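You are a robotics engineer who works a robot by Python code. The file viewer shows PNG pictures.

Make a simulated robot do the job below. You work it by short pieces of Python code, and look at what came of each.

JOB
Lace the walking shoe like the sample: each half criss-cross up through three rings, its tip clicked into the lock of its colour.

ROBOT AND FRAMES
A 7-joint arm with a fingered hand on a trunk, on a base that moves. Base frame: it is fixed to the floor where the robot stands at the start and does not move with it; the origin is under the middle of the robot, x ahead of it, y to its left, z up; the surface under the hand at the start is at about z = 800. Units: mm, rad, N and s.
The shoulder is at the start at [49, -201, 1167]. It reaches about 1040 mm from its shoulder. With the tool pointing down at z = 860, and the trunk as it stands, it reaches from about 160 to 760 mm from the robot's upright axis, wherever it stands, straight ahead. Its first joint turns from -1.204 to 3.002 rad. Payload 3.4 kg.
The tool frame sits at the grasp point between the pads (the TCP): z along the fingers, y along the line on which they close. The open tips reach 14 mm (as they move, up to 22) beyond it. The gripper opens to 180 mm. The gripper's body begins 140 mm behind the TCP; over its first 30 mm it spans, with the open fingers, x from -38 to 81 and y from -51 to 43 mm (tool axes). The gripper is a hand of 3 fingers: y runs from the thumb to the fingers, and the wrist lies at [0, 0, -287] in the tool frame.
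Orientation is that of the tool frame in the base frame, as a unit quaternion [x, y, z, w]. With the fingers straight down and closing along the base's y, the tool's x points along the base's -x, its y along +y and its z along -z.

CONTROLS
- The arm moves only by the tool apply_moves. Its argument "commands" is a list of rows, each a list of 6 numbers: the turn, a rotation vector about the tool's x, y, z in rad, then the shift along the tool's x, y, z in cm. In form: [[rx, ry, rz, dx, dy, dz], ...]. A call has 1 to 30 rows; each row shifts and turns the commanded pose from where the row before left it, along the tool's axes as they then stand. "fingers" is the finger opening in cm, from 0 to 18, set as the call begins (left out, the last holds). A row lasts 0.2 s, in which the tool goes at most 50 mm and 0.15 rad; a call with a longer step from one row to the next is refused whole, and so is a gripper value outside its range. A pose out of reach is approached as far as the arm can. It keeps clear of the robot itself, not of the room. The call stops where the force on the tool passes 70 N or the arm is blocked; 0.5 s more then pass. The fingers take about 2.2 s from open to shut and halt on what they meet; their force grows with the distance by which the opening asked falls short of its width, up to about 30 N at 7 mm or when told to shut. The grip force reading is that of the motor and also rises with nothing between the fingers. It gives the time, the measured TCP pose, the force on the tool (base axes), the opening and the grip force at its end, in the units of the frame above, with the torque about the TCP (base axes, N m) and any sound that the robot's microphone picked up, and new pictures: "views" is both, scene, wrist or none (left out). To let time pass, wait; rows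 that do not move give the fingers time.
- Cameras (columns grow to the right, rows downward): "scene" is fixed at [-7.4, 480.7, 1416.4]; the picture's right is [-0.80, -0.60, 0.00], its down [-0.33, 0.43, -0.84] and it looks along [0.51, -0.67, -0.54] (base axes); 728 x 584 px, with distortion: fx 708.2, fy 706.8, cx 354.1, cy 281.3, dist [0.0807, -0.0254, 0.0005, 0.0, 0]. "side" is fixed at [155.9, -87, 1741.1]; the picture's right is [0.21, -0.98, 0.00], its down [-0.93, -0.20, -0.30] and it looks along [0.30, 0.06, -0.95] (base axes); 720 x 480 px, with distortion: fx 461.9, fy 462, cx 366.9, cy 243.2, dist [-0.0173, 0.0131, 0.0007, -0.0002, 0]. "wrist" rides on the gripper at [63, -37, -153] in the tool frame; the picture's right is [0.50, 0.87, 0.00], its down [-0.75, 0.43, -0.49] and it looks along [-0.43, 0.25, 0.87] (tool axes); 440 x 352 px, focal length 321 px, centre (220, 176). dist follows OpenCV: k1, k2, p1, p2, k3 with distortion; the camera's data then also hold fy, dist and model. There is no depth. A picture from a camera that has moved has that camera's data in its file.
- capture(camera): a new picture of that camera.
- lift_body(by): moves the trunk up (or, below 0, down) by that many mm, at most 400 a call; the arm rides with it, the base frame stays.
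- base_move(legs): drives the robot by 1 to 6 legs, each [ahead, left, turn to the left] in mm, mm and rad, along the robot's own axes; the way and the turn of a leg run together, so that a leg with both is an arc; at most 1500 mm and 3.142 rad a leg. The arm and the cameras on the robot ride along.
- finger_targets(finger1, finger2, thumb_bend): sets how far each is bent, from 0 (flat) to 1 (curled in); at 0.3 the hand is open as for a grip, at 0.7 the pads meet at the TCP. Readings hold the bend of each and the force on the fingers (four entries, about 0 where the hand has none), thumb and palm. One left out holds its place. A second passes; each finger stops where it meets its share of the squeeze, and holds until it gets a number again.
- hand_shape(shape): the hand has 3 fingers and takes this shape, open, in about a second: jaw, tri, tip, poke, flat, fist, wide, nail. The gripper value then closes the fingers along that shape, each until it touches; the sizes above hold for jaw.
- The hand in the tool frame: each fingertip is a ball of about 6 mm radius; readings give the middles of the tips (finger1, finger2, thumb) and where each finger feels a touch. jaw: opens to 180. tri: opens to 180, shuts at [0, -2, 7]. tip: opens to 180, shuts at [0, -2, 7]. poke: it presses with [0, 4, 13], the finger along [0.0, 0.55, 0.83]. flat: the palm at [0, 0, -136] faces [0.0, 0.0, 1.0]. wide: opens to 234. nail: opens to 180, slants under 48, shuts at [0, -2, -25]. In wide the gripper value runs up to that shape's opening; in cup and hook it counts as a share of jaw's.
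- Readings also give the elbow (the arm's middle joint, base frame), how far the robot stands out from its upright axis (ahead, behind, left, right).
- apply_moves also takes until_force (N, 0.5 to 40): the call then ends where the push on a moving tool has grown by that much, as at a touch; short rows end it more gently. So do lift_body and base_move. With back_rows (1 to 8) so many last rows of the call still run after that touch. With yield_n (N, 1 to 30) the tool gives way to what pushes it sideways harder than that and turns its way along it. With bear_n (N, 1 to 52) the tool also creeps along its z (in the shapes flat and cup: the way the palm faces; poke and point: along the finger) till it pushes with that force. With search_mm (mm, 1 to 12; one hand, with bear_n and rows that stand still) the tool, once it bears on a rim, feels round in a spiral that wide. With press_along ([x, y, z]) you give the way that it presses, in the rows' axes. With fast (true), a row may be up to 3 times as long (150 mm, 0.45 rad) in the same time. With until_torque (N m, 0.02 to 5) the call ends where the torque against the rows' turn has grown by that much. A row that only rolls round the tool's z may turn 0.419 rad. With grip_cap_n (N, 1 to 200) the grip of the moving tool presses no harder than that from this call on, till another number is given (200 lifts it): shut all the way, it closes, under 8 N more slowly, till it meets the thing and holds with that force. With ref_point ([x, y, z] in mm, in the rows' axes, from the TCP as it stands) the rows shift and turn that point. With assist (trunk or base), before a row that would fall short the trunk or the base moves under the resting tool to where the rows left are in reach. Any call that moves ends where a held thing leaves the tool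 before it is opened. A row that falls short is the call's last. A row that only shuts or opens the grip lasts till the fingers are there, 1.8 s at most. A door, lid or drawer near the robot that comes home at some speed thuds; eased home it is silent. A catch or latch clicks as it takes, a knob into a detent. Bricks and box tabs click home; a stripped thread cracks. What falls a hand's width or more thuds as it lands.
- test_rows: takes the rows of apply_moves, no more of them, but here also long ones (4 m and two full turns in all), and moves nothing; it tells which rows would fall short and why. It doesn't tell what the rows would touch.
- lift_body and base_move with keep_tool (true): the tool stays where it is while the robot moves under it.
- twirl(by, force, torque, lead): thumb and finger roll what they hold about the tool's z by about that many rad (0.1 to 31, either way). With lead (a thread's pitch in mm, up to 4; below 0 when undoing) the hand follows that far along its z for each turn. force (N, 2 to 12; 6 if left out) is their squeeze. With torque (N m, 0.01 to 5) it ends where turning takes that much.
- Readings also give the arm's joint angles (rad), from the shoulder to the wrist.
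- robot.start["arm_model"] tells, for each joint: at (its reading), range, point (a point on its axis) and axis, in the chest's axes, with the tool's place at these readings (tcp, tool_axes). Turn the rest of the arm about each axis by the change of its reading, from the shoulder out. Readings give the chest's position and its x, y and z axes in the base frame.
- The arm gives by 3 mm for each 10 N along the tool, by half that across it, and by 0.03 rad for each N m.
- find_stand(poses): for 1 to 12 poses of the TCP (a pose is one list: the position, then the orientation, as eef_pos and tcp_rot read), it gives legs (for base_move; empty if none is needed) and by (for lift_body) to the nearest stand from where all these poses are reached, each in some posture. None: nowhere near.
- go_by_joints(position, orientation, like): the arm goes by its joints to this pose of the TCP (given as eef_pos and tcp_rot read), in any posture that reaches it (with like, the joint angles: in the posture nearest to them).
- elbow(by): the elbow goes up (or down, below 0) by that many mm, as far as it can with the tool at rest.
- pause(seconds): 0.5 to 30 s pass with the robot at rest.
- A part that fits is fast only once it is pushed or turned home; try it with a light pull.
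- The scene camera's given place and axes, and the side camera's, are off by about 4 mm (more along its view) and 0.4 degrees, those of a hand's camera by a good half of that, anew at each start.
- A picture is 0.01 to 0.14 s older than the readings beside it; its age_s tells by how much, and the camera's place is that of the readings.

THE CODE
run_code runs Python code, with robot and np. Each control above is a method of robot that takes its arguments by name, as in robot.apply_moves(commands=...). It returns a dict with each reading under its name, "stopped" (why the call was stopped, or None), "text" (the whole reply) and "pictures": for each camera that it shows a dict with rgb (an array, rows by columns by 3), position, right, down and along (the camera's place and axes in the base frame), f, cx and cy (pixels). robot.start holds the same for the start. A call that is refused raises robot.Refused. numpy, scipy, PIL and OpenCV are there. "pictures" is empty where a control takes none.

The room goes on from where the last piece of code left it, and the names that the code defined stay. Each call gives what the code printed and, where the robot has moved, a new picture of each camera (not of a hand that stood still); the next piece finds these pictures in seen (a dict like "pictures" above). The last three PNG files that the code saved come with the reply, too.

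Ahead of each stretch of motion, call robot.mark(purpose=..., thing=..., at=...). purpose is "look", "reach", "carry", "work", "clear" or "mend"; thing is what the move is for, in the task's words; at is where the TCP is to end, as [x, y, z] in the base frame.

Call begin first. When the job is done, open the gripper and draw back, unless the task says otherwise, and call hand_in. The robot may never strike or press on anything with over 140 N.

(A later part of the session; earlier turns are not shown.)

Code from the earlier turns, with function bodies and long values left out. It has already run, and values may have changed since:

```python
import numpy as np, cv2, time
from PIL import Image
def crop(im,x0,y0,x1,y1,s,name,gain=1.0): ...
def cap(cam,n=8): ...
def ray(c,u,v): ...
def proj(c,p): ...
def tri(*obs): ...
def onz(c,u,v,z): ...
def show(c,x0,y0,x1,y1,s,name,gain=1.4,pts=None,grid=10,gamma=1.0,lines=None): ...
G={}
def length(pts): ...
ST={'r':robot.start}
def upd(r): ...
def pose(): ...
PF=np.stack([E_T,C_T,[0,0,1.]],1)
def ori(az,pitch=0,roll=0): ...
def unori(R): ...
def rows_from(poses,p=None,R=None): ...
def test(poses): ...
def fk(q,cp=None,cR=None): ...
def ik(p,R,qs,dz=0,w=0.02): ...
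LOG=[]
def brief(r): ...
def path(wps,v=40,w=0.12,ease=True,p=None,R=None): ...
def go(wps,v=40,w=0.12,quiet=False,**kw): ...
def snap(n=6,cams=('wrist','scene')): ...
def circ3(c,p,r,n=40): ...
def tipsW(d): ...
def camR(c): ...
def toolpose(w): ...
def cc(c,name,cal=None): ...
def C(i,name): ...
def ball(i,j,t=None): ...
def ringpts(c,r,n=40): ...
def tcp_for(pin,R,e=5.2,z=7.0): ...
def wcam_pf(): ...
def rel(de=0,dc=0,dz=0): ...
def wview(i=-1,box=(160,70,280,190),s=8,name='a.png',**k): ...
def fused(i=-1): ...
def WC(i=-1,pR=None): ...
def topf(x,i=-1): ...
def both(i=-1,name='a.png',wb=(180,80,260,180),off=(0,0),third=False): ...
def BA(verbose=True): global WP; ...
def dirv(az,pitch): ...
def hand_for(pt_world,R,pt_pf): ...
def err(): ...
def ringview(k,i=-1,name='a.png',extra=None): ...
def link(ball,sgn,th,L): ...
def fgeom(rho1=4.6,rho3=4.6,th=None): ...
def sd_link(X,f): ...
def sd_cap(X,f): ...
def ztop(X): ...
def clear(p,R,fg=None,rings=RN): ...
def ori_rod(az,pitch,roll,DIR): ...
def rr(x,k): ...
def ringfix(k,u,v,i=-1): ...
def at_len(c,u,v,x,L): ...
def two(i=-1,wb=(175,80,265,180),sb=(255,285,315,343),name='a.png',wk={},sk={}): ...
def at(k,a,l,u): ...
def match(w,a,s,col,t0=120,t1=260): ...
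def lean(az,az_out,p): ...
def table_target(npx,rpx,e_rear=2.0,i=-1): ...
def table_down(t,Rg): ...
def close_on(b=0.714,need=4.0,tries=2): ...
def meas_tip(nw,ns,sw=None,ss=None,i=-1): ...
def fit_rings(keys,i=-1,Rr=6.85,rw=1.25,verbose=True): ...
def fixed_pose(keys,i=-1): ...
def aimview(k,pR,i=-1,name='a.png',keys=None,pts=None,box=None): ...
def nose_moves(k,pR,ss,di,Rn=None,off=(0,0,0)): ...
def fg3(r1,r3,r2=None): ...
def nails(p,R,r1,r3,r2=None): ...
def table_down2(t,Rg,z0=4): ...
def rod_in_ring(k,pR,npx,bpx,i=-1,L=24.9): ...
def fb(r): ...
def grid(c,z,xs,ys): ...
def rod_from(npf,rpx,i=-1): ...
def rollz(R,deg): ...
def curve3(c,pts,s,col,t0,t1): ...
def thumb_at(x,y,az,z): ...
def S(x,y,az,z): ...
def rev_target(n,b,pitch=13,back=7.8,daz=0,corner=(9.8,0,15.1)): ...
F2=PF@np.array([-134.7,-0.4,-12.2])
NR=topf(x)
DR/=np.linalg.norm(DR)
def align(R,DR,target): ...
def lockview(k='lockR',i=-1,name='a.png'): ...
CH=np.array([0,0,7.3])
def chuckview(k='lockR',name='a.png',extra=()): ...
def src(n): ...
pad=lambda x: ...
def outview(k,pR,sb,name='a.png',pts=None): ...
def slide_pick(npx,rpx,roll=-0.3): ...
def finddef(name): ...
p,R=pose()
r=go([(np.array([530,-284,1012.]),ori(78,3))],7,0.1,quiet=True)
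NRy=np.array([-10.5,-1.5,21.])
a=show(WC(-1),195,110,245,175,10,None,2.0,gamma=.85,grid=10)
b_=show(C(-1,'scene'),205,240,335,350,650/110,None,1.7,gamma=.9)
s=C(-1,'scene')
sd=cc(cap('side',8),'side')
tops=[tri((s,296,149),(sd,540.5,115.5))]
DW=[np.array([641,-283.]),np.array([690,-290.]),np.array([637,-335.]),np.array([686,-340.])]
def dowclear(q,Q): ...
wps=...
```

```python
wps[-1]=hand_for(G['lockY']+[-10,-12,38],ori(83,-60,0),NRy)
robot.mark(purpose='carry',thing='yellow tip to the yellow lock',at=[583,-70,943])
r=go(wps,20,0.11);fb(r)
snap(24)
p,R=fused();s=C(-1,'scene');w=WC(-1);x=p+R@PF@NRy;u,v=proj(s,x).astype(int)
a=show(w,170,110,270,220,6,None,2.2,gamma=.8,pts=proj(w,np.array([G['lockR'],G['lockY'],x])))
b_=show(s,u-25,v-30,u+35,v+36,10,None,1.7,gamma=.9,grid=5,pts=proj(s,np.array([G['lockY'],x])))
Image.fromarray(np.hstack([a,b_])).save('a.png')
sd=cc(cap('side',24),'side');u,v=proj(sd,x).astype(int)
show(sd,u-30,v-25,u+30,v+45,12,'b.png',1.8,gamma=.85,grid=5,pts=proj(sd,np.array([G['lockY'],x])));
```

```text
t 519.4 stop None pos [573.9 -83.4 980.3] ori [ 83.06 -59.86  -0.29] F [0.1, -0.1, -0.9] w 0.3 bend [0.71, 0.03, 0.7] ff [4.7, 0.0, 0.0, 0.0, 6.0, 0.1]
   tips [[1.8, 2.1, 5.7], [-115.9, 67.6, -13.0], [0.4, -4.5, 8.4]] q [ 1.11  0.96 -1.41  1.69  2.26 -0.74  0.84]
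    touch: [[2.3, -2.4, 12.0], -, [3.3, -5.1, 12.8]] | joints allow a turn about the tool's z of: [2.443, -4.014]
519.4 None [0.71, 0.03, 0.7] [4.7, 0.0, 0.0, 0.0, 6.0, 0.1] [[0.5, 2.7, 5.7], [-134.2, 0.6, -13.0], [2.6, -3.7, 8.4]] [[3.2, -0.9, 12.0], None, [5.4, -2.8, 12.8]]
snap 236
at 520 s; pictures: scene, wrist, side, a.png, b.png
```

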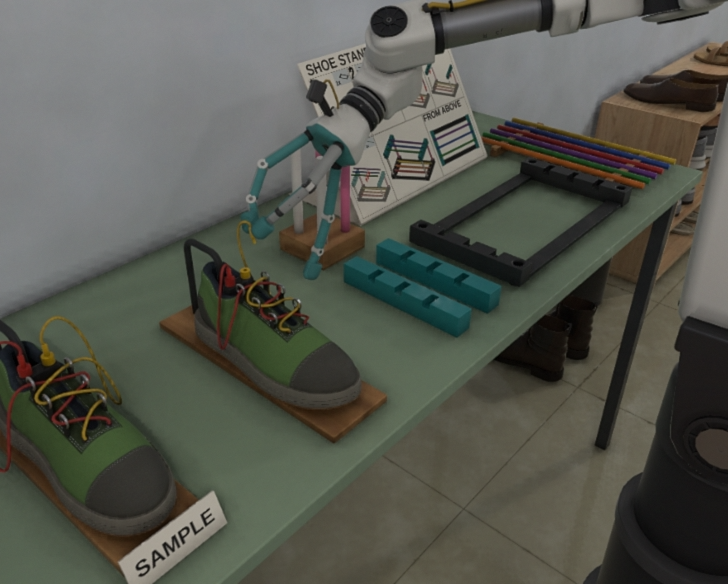

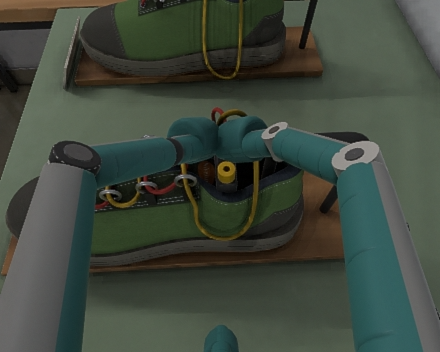

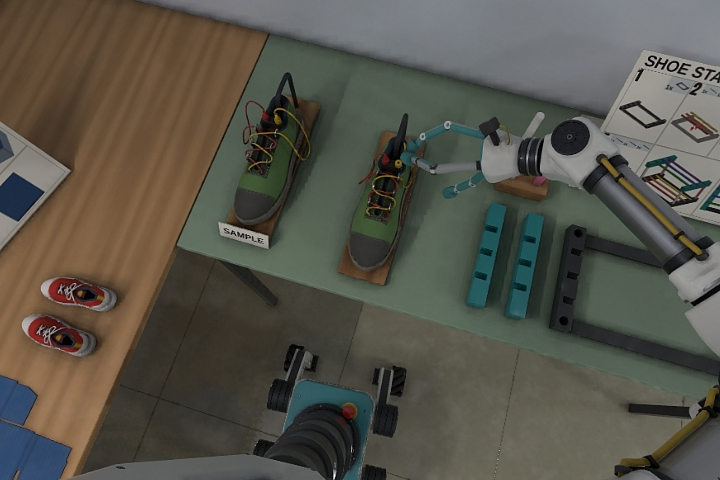

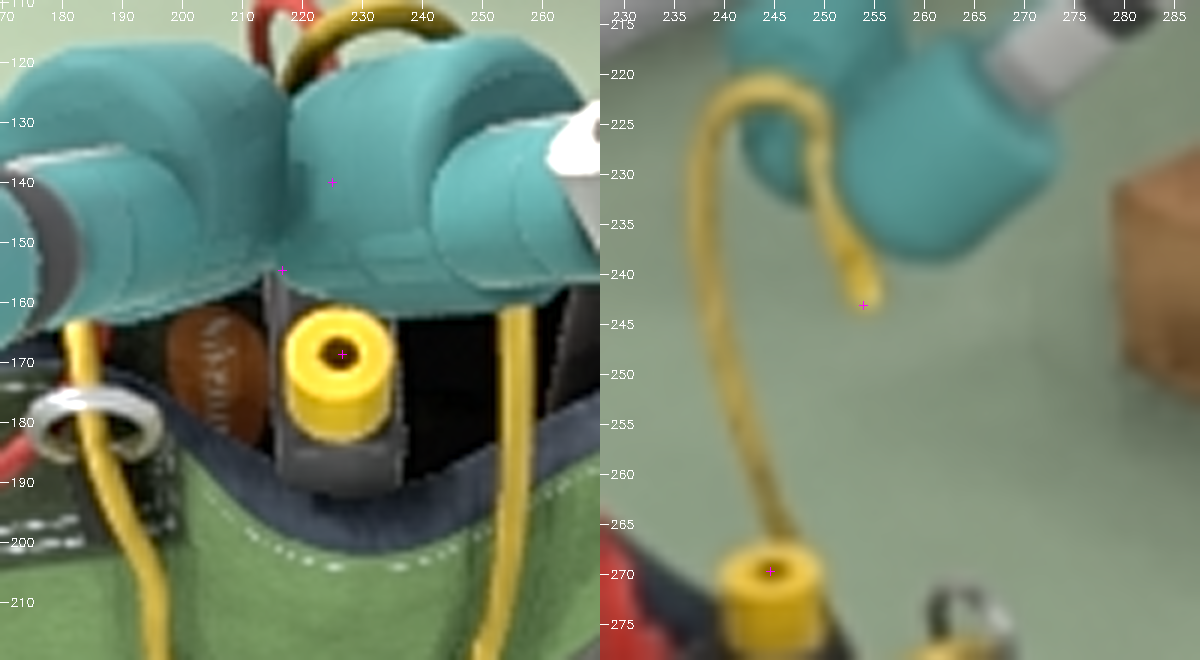

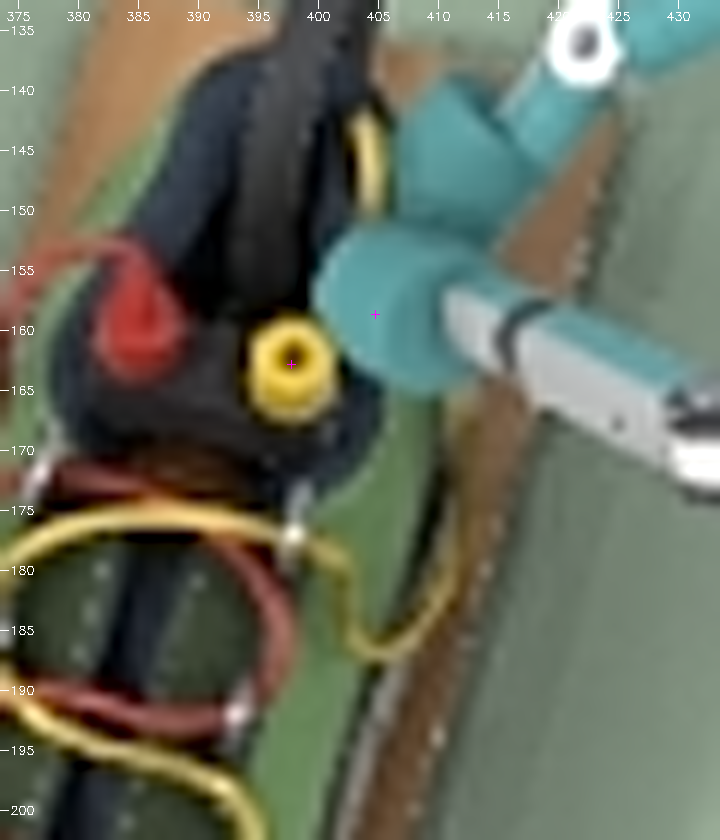

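```python
def pfcam(c,i):
    p,R=fused(i);M=(R@PF).T;d=dict(c);d.update(position=M@(np.array(c['position'])-p),right=M@np.array(c['right']),down=M@np.array(c['down']),along=M@np.array(c['along']));return d
ims=[]
for i,NN in ((134,NR),(135,NR),(236,NRy)):
    p,R=fused(i);s_=C(i,'scene');x=p+R@PF@NN;u,v=proj(s_,x).astype(int)
    P=[x,p+R@PF@np.array([4.3,0.3,12.8]),p+R@PF@np.array([4.3,-1.3,12.6])]
    ims.append(show(s_,u-16,v-30,u+10,v+6,20,None,1.9,gamma=.9,grid=5,pts=proj(s_,np.array(P))))
Image.fromarray(np.hstack(ims)).save('a.png')
sd234=pfcam(sd,234)
for npx in ((254.2,242.6),(254.3,243.4)):
    x,e=tri((pfcam(C(236,'scene'),236),*npx),(sd234,517.5,201.2));print(x,e,proj(pfcam(WC(236),236),x))
```

```text
[-10.18  -1.11  20.11] [0.5, 0.5] [217.3  154.72]
[-10.54  -1.19  20.64] [1.0, 1.0] [217.16 154.87]
at 520 s; pictures: a.png
```

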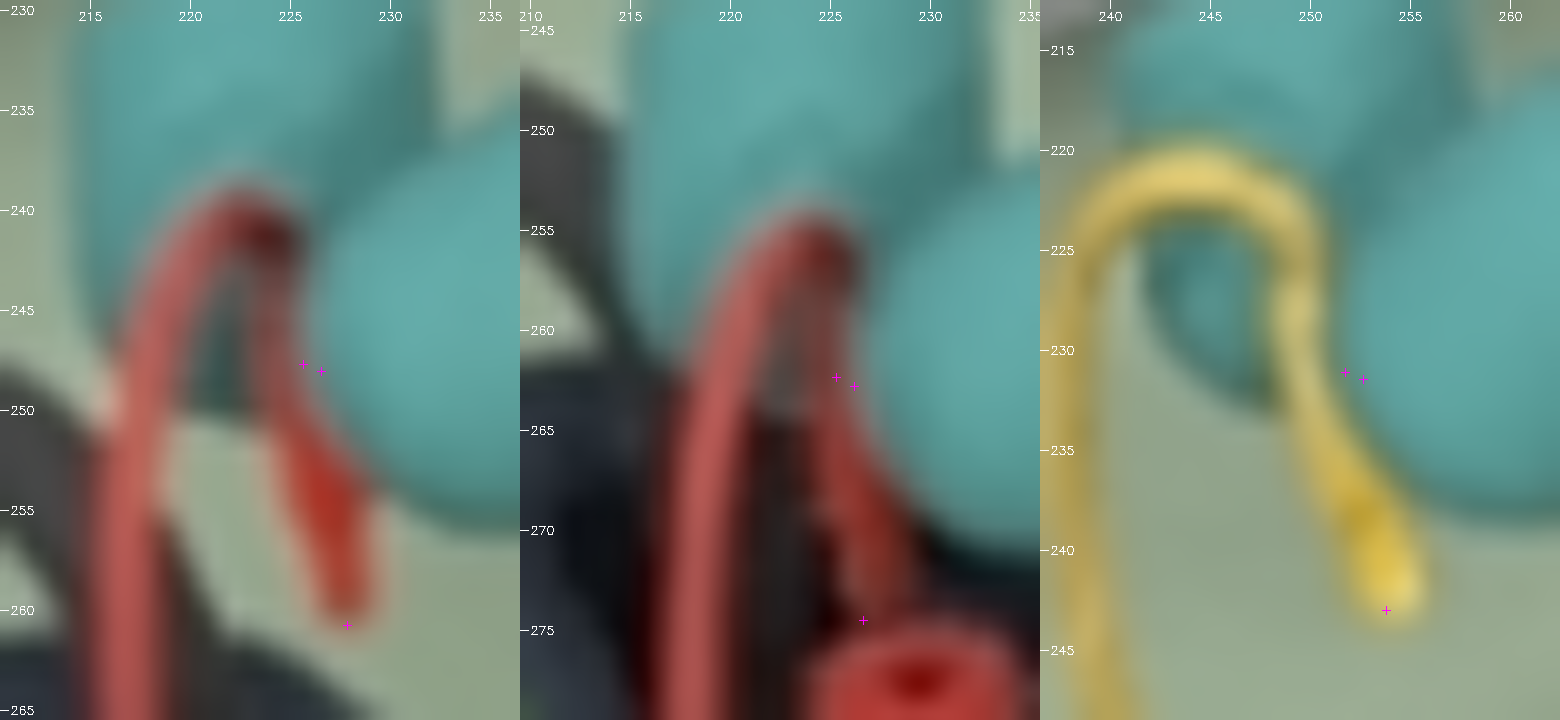

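```python
NRr,DRr=NR.copy(),DR.copy()
NR=np.array([-10.0,-1.5,20.5]);DR=np.array([-0.917,-0.09,0.389]);DR/=np.linalg.norm(DR)
h,e=tri((WC(236),226.3,168.4),(C(236,'scene'),244.6,269.5));print('hole',h-G['lockY'],e,'err',err())
Rl=align(ori(81,-60),DR,[0,0,-1]);print(unori(Rl))
tp=hand_for(G['lockY']+[0,0,5]-err(),Rl,NR);fin=hand_for(G['lockY']+[0,0,-4],Rl,NR)
print(tp[0],'f2',fin[0]+Rl@F2,dowclear(*fin),clear(*fin,fg=fg3(4.6,4.4),rings=['L3','R3','tipR','lockY']))
mid=hand_for(G['lockY']+[-1,-1.5,18]-err(),Rl,NR)
r=go([mid,tp],8,0.06);fb(r)
snap(24);lockview('lockY')
```

```text
hole [-0.17  0.03  0.3 ] [0.1, 0.1] err [0.02 0.27 0.89]
[ 92.66 -66.47 -13.03]
[580.11 -72.8  945.14] f2 [ 579.98 -137.2   818.24] 47 {'L3': (39.5, 30.3), 'R3': (12.2, 5.0), 'tipR': (24.6, 18.0), 'lockY': (6.4, 4.0), 'top': (25.4, 18.8)}
t 521.5 stop None pos [579.4 -72.4 947.5] ori [ 92.2  -66.3  -12.74] F [0.0, 0.4, 0.0] w 0.3 bend [0.71, 0.03, 0.7] ff [4.7, 0.0, 0.0, 0.1, 6.1, 0.0]
   tips [[1.8, 2.1, 5.7], [-115.9, 67.6, -13.0], [0.4, -4.5, 8.4]] q [ 0.92  0.92 -1.28  1.6   2.38 -0.68  0.56]
    touch: [[3.0, -2.1, 12.8], -, [2.9, -5.8, 13.1]] | joints allow a turn about the tool's z of: [2.793, -3.84]
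521.5 None [0.71, 0.03, 0.7] [4.7, 0.0, 0.0, 0.1, 6.1, 0.0] [[0.5, 2.7, 5.7], [-134.2, 0.6, -13.0], [2.6, -3.7, 8.4]] [[3.6, -0.3, 12.8], None, [5.4, -3.6, 13.1]]
snap 237
model nose rel lock [-0.16  1.    6.22] hole px [216.36 162.  ] [244.58 269.66]
at 522 s; pictures: scene, wrist, side, a.png
```

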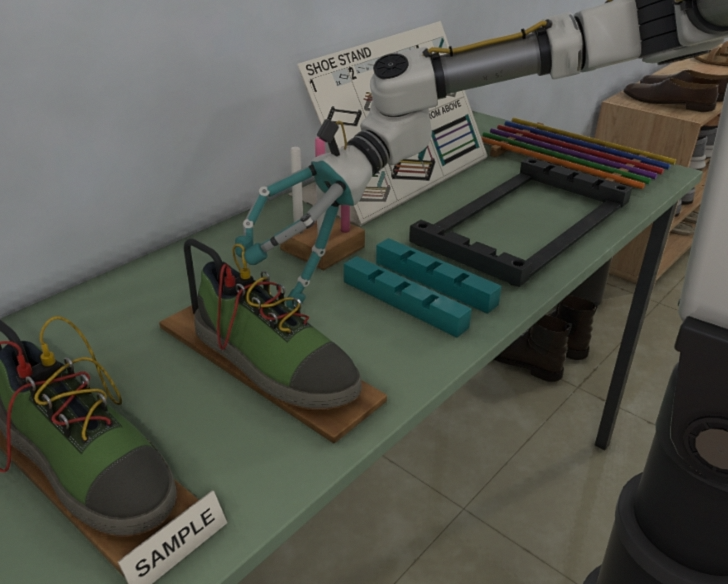

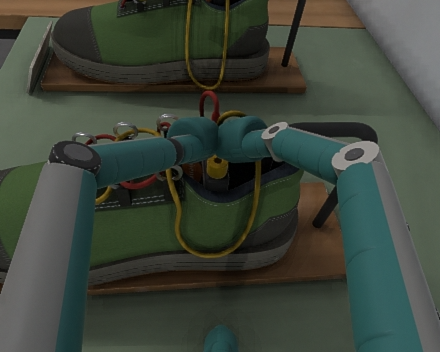

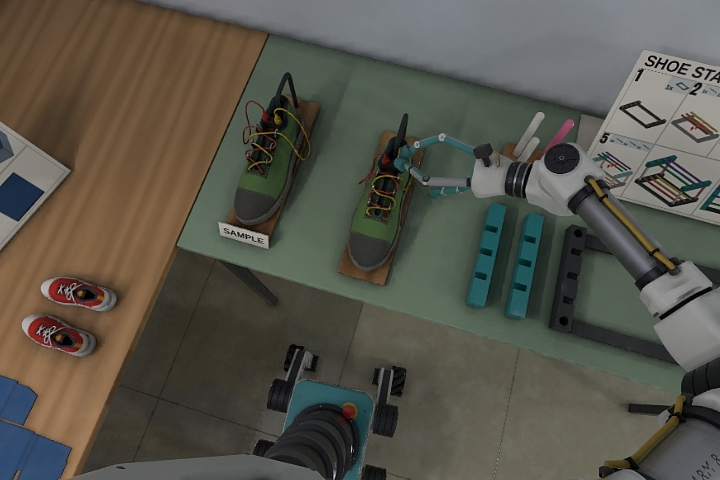

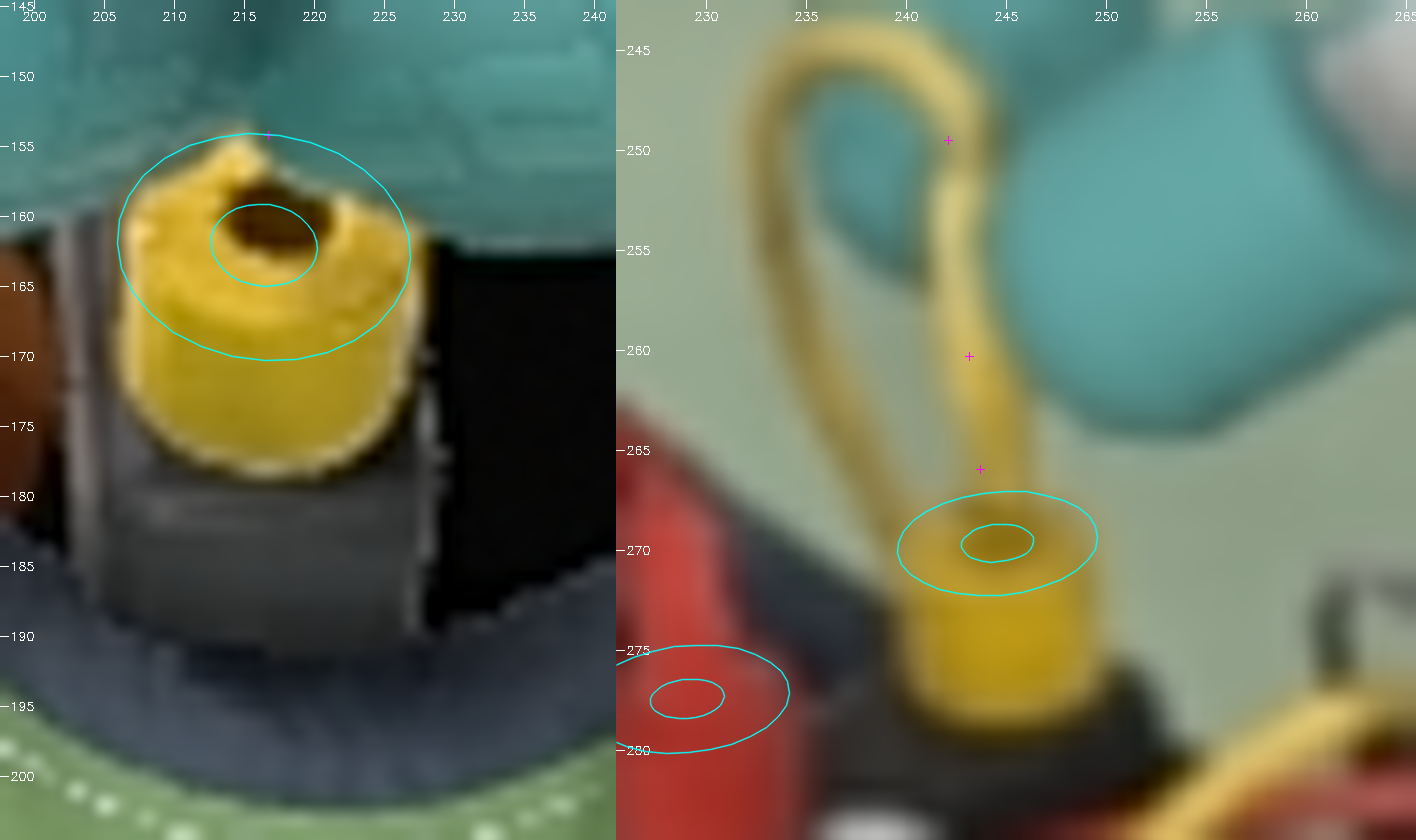

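```python
p,R=pose();t=p+[1.1,-0.6,0]
robot.mark(purpose='work',thing='yellow tip into the yellow lock',at=[float(x) for x in t+[0,0,-8]])
r=upd(robot.apply_moves(commands=rows_from([(t+[0,0,-z],R) for z in (0.8,2.0,3.0,4.0,4.8,5.6,6.4,7.2)]),until_force=2.0));brief(r);fb(r)
snap(24);lockview('lockY')
```

```text
t 523.5 stop None pos [581.1 -73.8 938.4] ori [ 92.2  -66.3  -12.74] F [0.3, 0.9, 2.1] w 0.3 bend [0.71, 0.03, 0.7] ff [5.3, 0.0, 0.1, 0.0, 6.3, 0.0]
   tips [[3.9, 2.5, 5.1], [-115.9, 67.6, -13.0], [0.4, -4.5, 8.4]] q [ 0.9   0.91 -1.27  1.57  2.38 -0.7   0.54]
    touch: [[3.1, -1.4, 11.6], -, [3.4, -5.2, 13.5]] | joints allow a turn about the tool's z of: [2.793, -3.84]
523.5 None [0.71, 0.03, 0.7] [5.3, 0.0, 0.1, 0.0, 6.3, 0.0] [[2.1, 4.1, 5.1], [-134.2, 0.6, -13.0], [2.6, -3.7, 8.4]] [[3.4, 0.3, 11.6], None, [5.5, -2.8, 13.5]]
snap 238
model nose rel lock [ 1.09 -0.97 -2.16] hole px [214.89 150.71] [244.58 269.66]
at 524 s; pictures: scene, wrist, side, a.png
```

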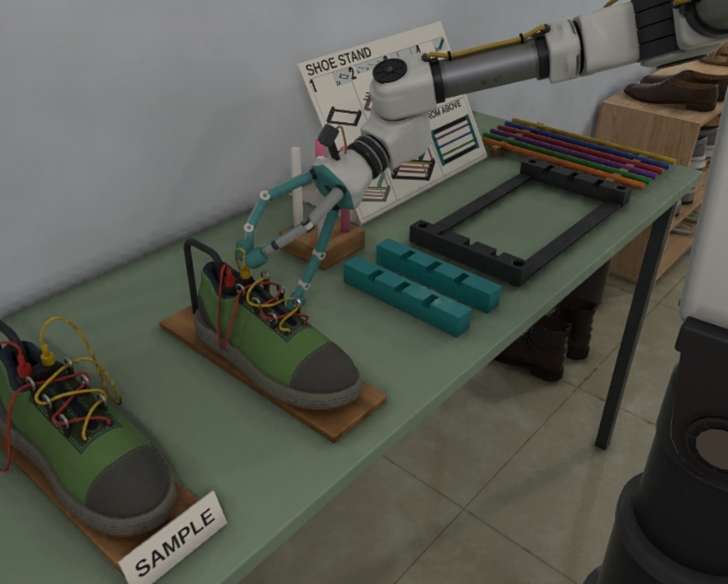

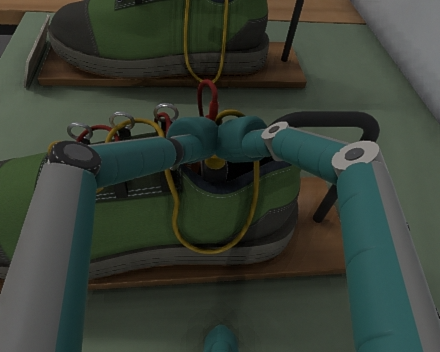

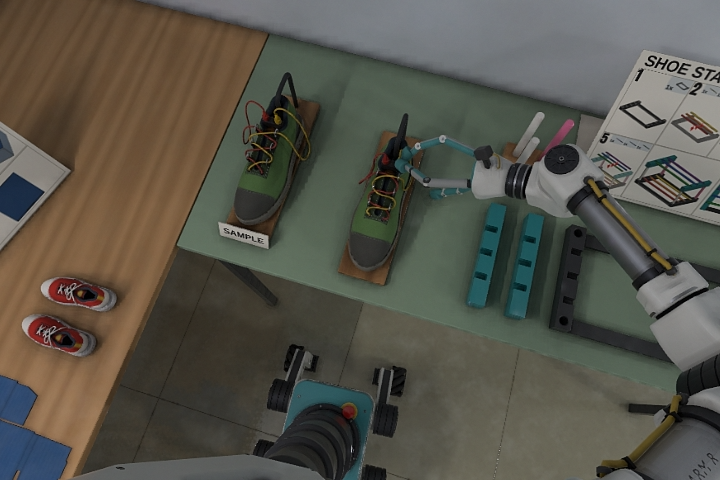

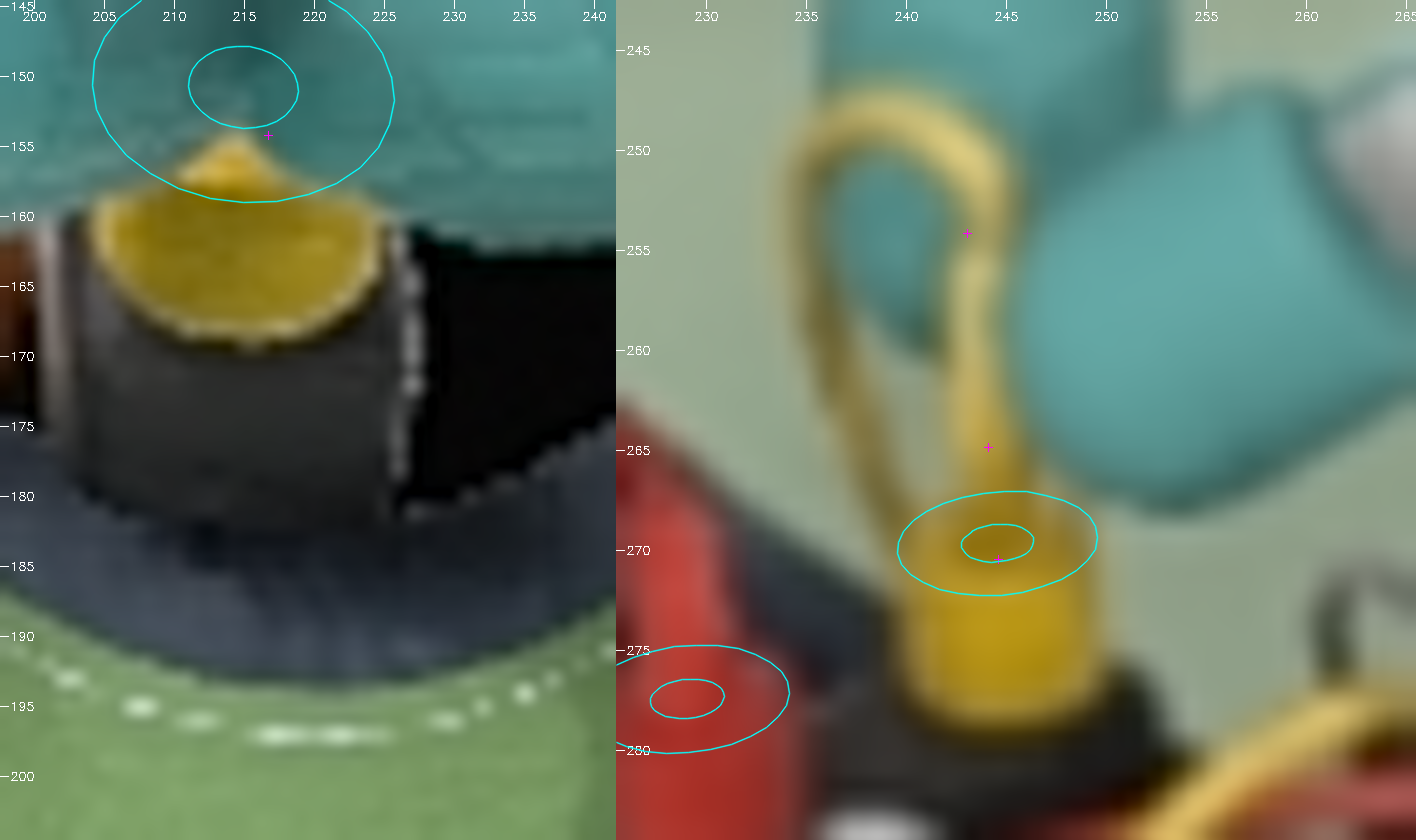

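```python
snap(48,cams=('wrist','scene'))
def sharp(c,k=1.2,sg=1.0):
    im=c['rgb'].astype(np.float32);return np.clip(im+k*(im-cv2.GaussianBlur(im,(0,0),sg)),0,255)
ims=[show(sharp(C(i,'scene')),236,246,254,281,22,None,1.7,gamma=1.0,grid=5) for i in (236,237,239)]
ims.append(show(sharp(C(137,'scene')),221,254,239,289,22,None,2.2,gamma=.9,grid=5))
Image.fromarray(np.hstack(ims)).save('a.png')
print(LOG[137]['r']['force'],LOG[137]['r']['finger forces'],LOG[137]['pose'][0],fused(137)[0]+fused(137)[1]@PF@NRr-G['lockR'])
print(ST['r']['ft_torque'],LOG[237]['r']['ft_torque'])
g=C(239,'scene')['rgb'].astype(float).sum(2)
np.set_printoptions(linewidth=200);print(g[262:275,239:251].round(0))
g=C(237,'scene')['rgb'].astype(float).sum(2);print(g[262:275,239:251].round(0))
```

```text
snap 239
[1.3, -0.9, 1.5] [4.8, 0.0, 0.0, 0.0, 5.8, 0.1] [583.6 -46.9 939.8] [ 0.73 -1.28 -2.34]
[-0.01, 0.02, -0.04] [-0.01, 0.0, 0.01]
[[201. 212. 210. 213. 238. 220. 178. 173. 189. 199. 205. 208.]
 [184. 206. 209. 213. 233. 216. 182. 168. 179. 191. 196. 200.]
 [172. 206. 211. 213. 228. 207. 183. 159. 165. 177. 185. 191.]
 [163. 205. 213. 212. 213. 196. 175. 146. 156. 162. 171. 178.]
 [149. 196. 214. 210. 195. 177. 159. 142. 168. 159. 155. 159.]
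 [134. 174. 209. 205. 184. 165. 151. 147. 186. 173. 155. 147.]
 [128. 145. 187. 177. 158. 146. 144. 145. 174. 167. 177. 196.]
 [148. 146. 179. 172. 149. 137. 135. 140. 158. 151. 176. 222.]
 [171. 157. 174. 165. 138. 133. 137. 148. 153. 147. 166. 218.]
 [188. 174. 175. 175. 165. 159. 159. 164. 159. 158. 163. 210.]
 [147. 168. 174. 184. 188. 187. 192. 187. 180. 170. 163. 209.]
 [ 82. 132. 160. 166. 178. 184. 183. 181. 181. 173. 166. 205.]
 [ 64. 125. 167. 169. 180. 185. 182. 181. 177. 172. 171. 204.]]
[[216. 215. 212. 222. 238. 218. 194. 168. 166. 165. 169. 174.]
 [214. 218. 214. 213. 220. 206. 190. 185. 204. 183. 156. 156.]
 [205. 217. 215. 213. 208. 198. 186. 189. 226. 221. 183. 161.]
 [199. 215. 215. 213. 202. 193. 189. 188. 224. 227. 219. 220.]
 [188. 209. 215. 213. 198. 188. 193. 191. 225. 226. 223. 225.]
 [174. 199. 213. 209. 187. 182. 193. 185. 214. 220. 222. 225.]
 [165. 183. 201. 188. 151. 138. 152. 156. 179. 193. 214. 224.]
 [154. 176. 196. 192. 164. 139. 133. 140. 161. 182. 201. 219.]
 [177. 186. 192. 184. 154. 135. 133. 141. 164. 177. 190. 219.]
 [186. 187. 194. 191. 181. 164. 162. 176. 181. 178. 180. 215.]
 [150. 173. 182. 191. 196. 191. 189. 192. 189. 177. 173. 211.]
 [ 82. 133. 159. 166. 179. 185. 184. 182. 182. 177. 177. 211.]
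 [ 66. 127. 167. 169. 178. 185. 186. 184. 182. 182. 184. 213.]]
at 524 s; pictures: a.png
```

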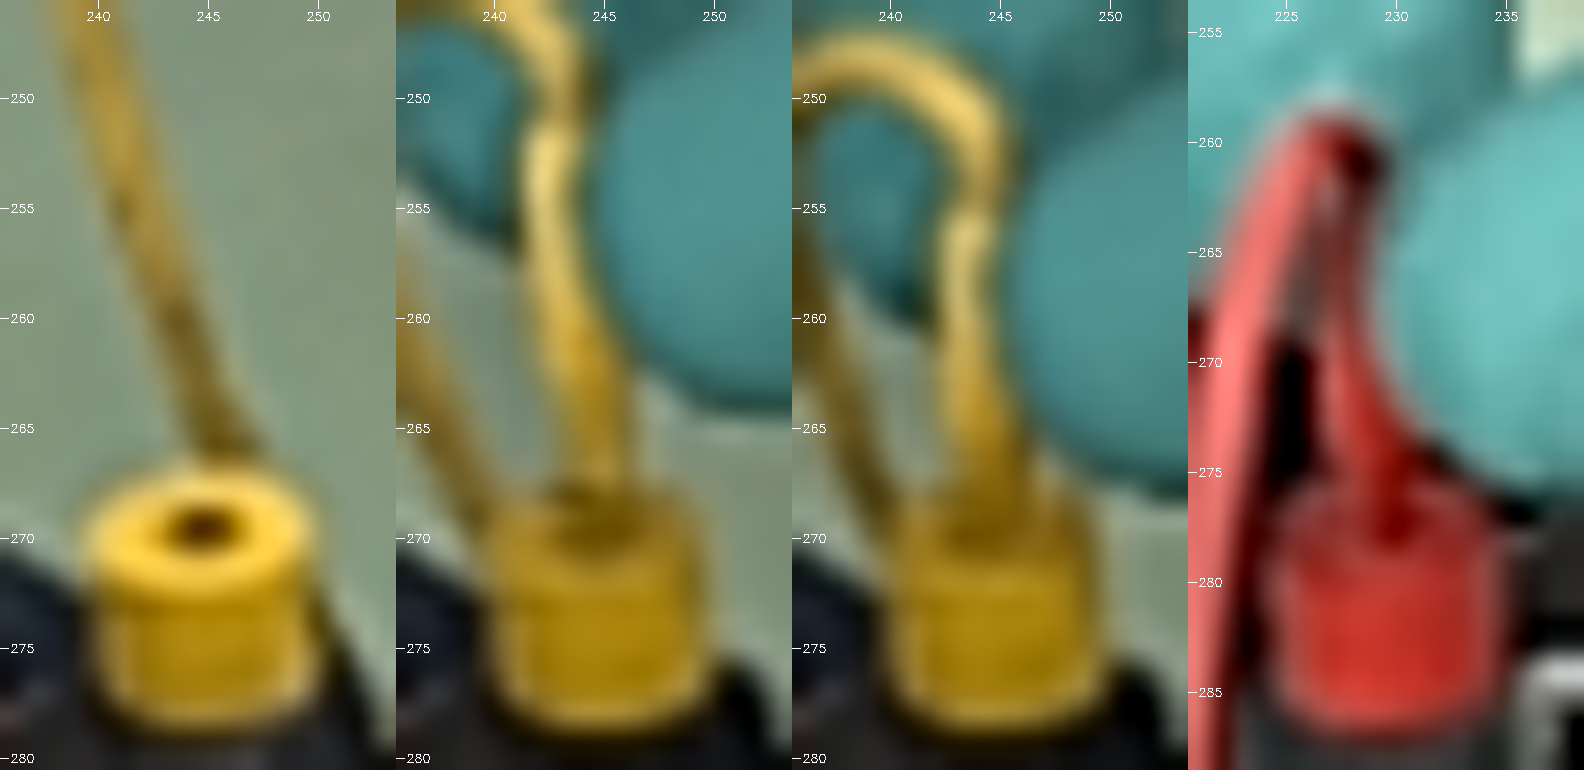

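```python
robot.mark(purpose='reach',thing='yellow tip in the yellow lock, three-finger grip from above',at=[585,-58,948])
r=upd(robot.finger_targets(finger1=0.665,thumb_bend=0.665));fb(r);print(r['force'])
snap(24)
w=WC(-1);s=C(-1,'scene')
a=show(w,185,100,265,185,9,None,2.4,gamma=.8,grid=5,pts=proj(w,np.array([G['lockY']])))
b_=show(sharp(s),226,238,266,283,17,None,1.7,grid=5,pts=proj(s,np.array([G['lockY']])))
Image.fromarray(np.hstack([a,b_])).save('a.png')
```

```text
524.4 None [0.66, 0.03, 0.66] [0.0, 0.1, 0.0, 0.0, 0.0, 0.0] [[6.9, 13.5, 6.5], [-134.2, 0.6, -13.0], [6.9, -13.3, 7.3]] []
[-0.2, 0.4, -0.3]
snap 240
at 524 s; pictures: scene, wrist, side, a.png
```

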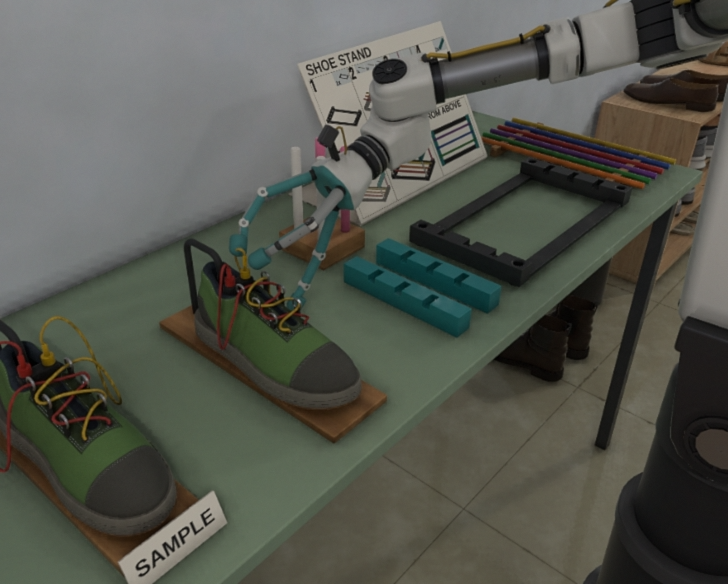

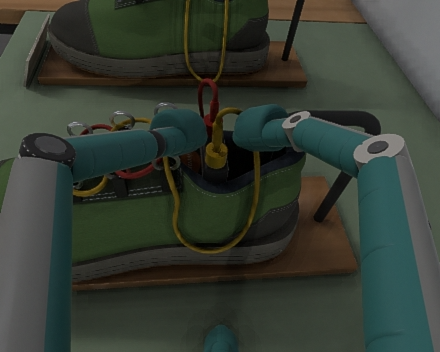

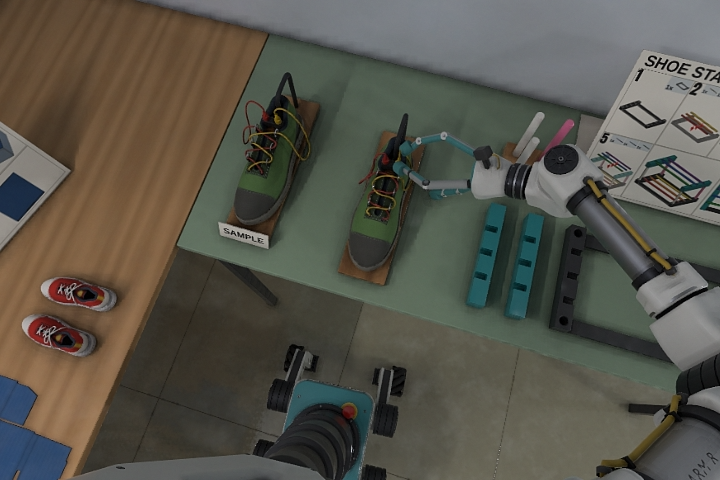

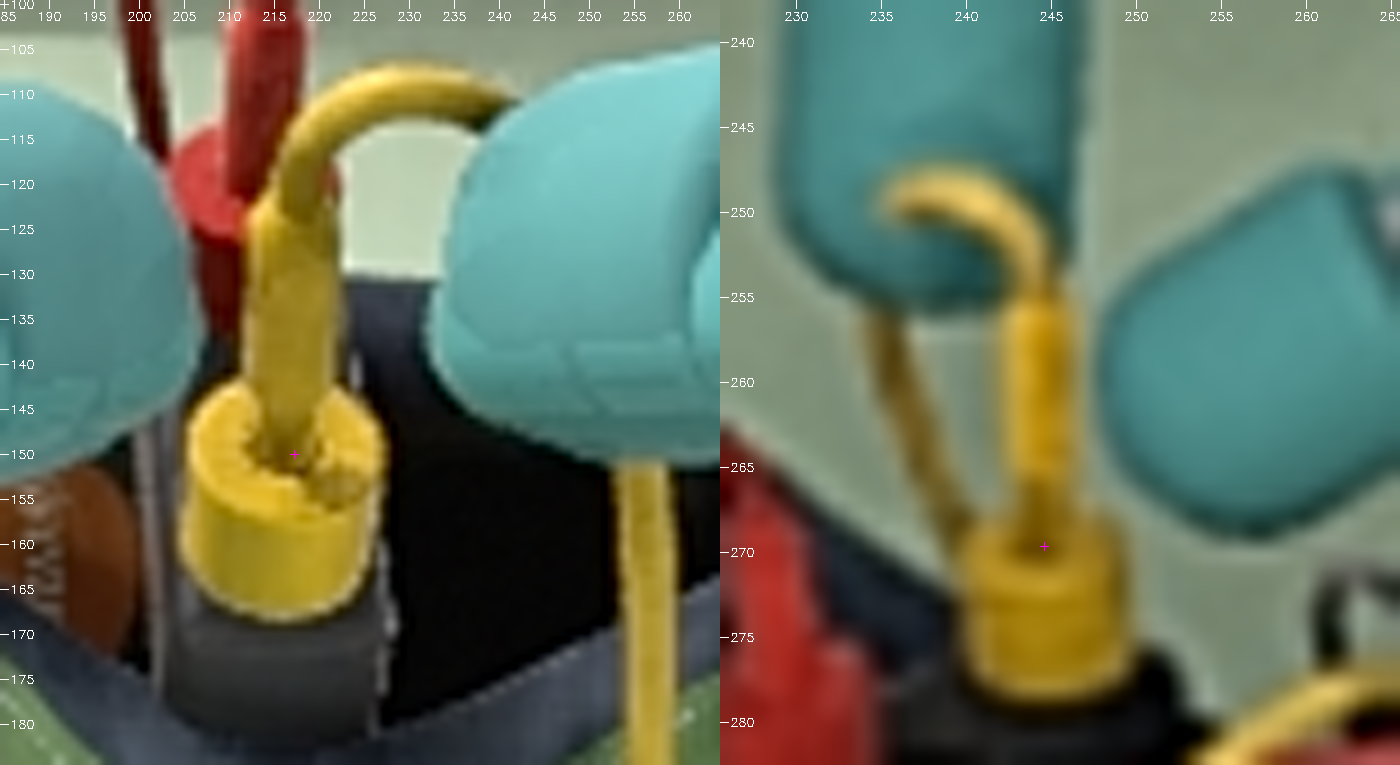

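```python
w=WC(-1);s=C(-1,'scene')
h,e=tri((w,216.3,148.6),(s,244.6,269.5));x,e2=tri((w,217.3,123.0),(s,244.0,255.2));print(h-G['lockY'],e,'rear',x-h,e2)
REARY=G['lockY']+(x-h)
p,R=pose();Rc=ori(106,0)
wps=[(p+[0,-4,6],R),(p+[0,-7,28],R),(np.array([582,-74,988.]),ori(98,-40,-6))]
w2=[(np.array([582.5,-62,990.]),ori(104,-10,0)),hand_for(G['lockY']+[0,0,45],Rc,CH)]
test(wps+w2+[hand_for(G['lockY']+[0,0,4],Rc,CH)])
for hh in (17,6):
    q,Q=hand_for(G['lockY']+[0,0,hh],Rc,CH);print(hh,clear(q,Q,fg=fg3(9,9,9),rings=['R3','L3','tipR','lockY']),clear(q,Q,fg=fg3(16.5,16.5,16.5),rings=['R3','tipR']))
r=go(wps,14,0.12,quiet=True);fb(r)
r=upd(robot.finger_targets(finger1=0.657,thumb_bend=0.657,finger2=0.657));fb(r)
r=go(w2,12,0.11,quiet=True);fb(r)
snap(16);chuckview('lockY',extra=[REARY])
```

```text
[-0.57  0.51  0.74] [0.0, 0.0] rear [-1.05 -0.63 21.78] [0.3, 0.3]
every row is in reach
fingertips at the last pose, as now bent (base frame): [[595.0, -46.0, 929.0], [622.0, -185.0, 949.0], [570.0, -53.0, 929.0]]
17 {'R3': (15.7, 6.9), 'L3': (30.9, 22.9), 'tipR': (8.4, 2.3), 'lockY': (11.3, 9.0), 'top': (26.1, 18.2)} {'R3': (12.0, 4.5), 'tipR': (7.2, 2.3), 'top': (24.1, 18.2)}
6 {'R3': (9.7, 1.7), 'L3': (26.4, 19.2), 'tipR': (7.1, 2.2), 'lockY': (0.7, 1.0), 'top': (16.3, 7.6)} {'R3': (6.4, -0.2), 'tipR': (7.1, 2.3), 'top': (13.4, 7.3)}
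526.6 None [0.66, 0.03, 0.66] [0.0, 0.1, 0.0, 0.1, 0.0, 0.0] [[6.9, 13.5, 6.5], [-134.2, 0.6, -13.0], [6.9, -13.3, 7.3]] []
527.9 None [0.65, 0.33, 0.65] [0.0, 0.1, 0.1, 0.0, 0.1, 0.1] [[8.3, 15.2, 7.3], [-89.4, -0.3, 8.2], [8.9, -15.1, 7.6]] []
530.1 None [0.65, 0.65, 0.65] [0.0, 0.1, 0.1, 0.0, 0.0, 0.0] [[8.3, 15.2, 7.3], [-17.1, -0.3, 7.5], [8.9, -15.1, 7.6]] []
snap 241
chuck centre rel lock [ 0.47 -1.34 45.21]
at 530 s; pictures: scene, wrist, side, a.png
```

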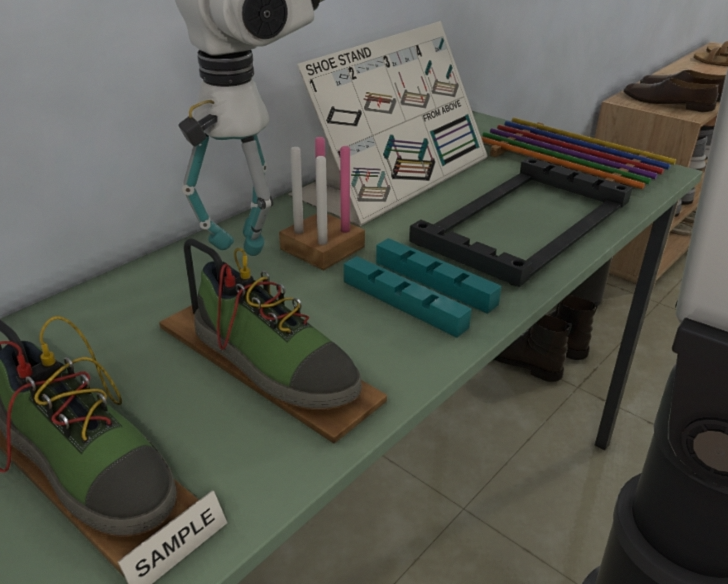

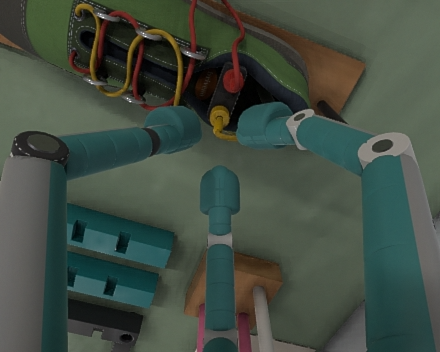

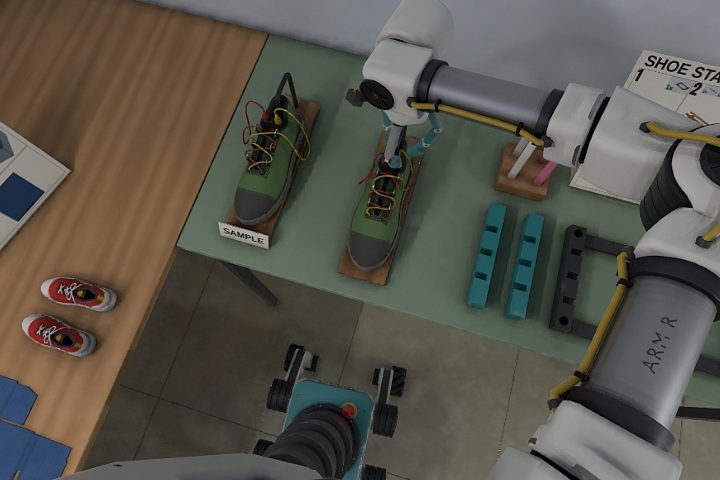

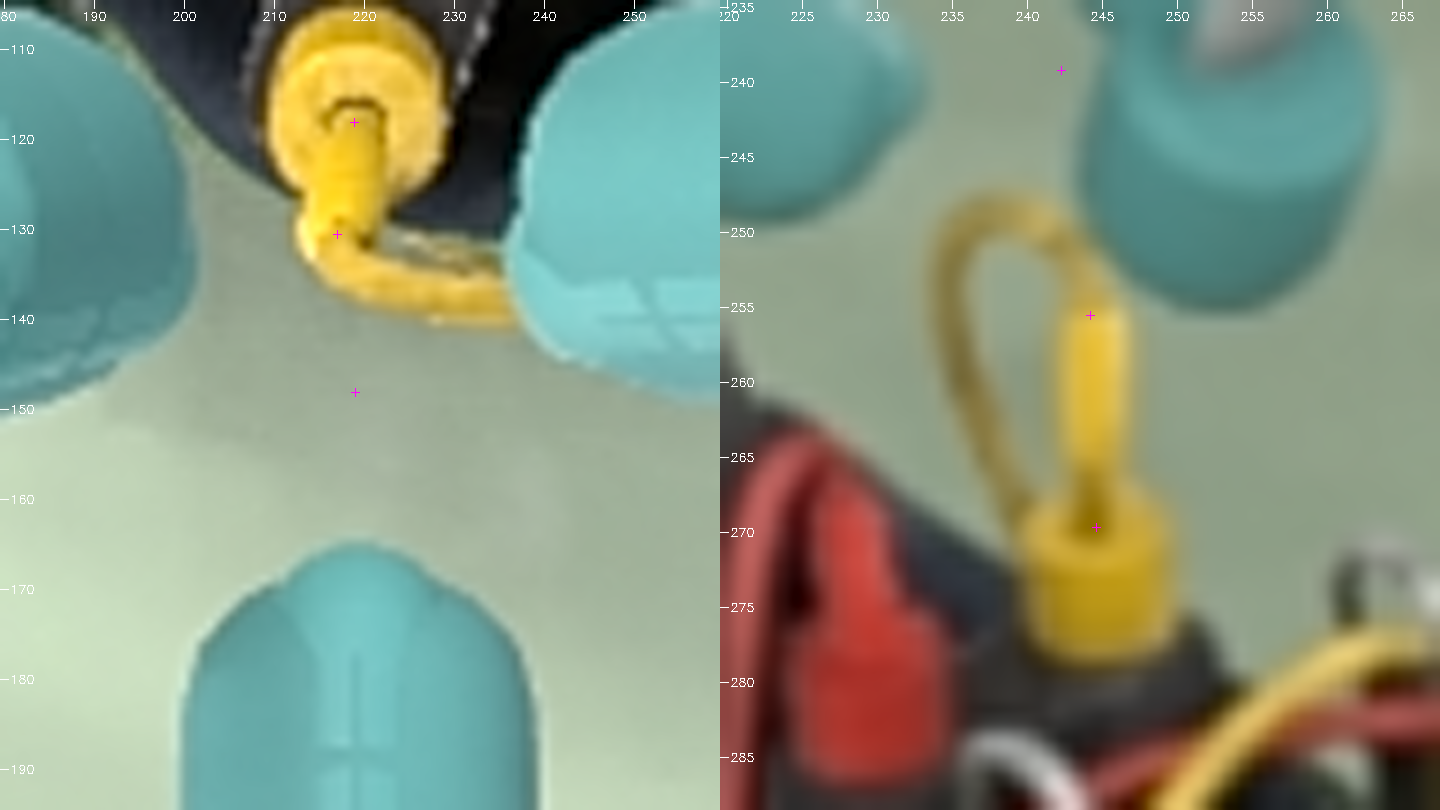

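```python
Rc=ori(108,0)
tp=hand_for(G['lockY']+[-0.6,-0.4,17.3]-err(),Rc,CH)
r=go([tp],7,0.1,quiet=True);fb(r);print(r['force'])
snap(16);chuckview('lockY',extra=[REARY])
```

```text
531.4 None [0.65, 0.65, 0.65] [0.0, 0.1, 0.0, 0.0, 0.0, 0.1] [[8.3, 15.2, 7.3], [-17.1, -0.3, 7.5], [8.9, -15.1, 7.6]] []
[-0.2, 0.5, 0.2]
snap 242
chuck centre rel lock [-1.55 -0.26 18.11]
at 531 s; pictures: scene, wrist, side, a.png
```

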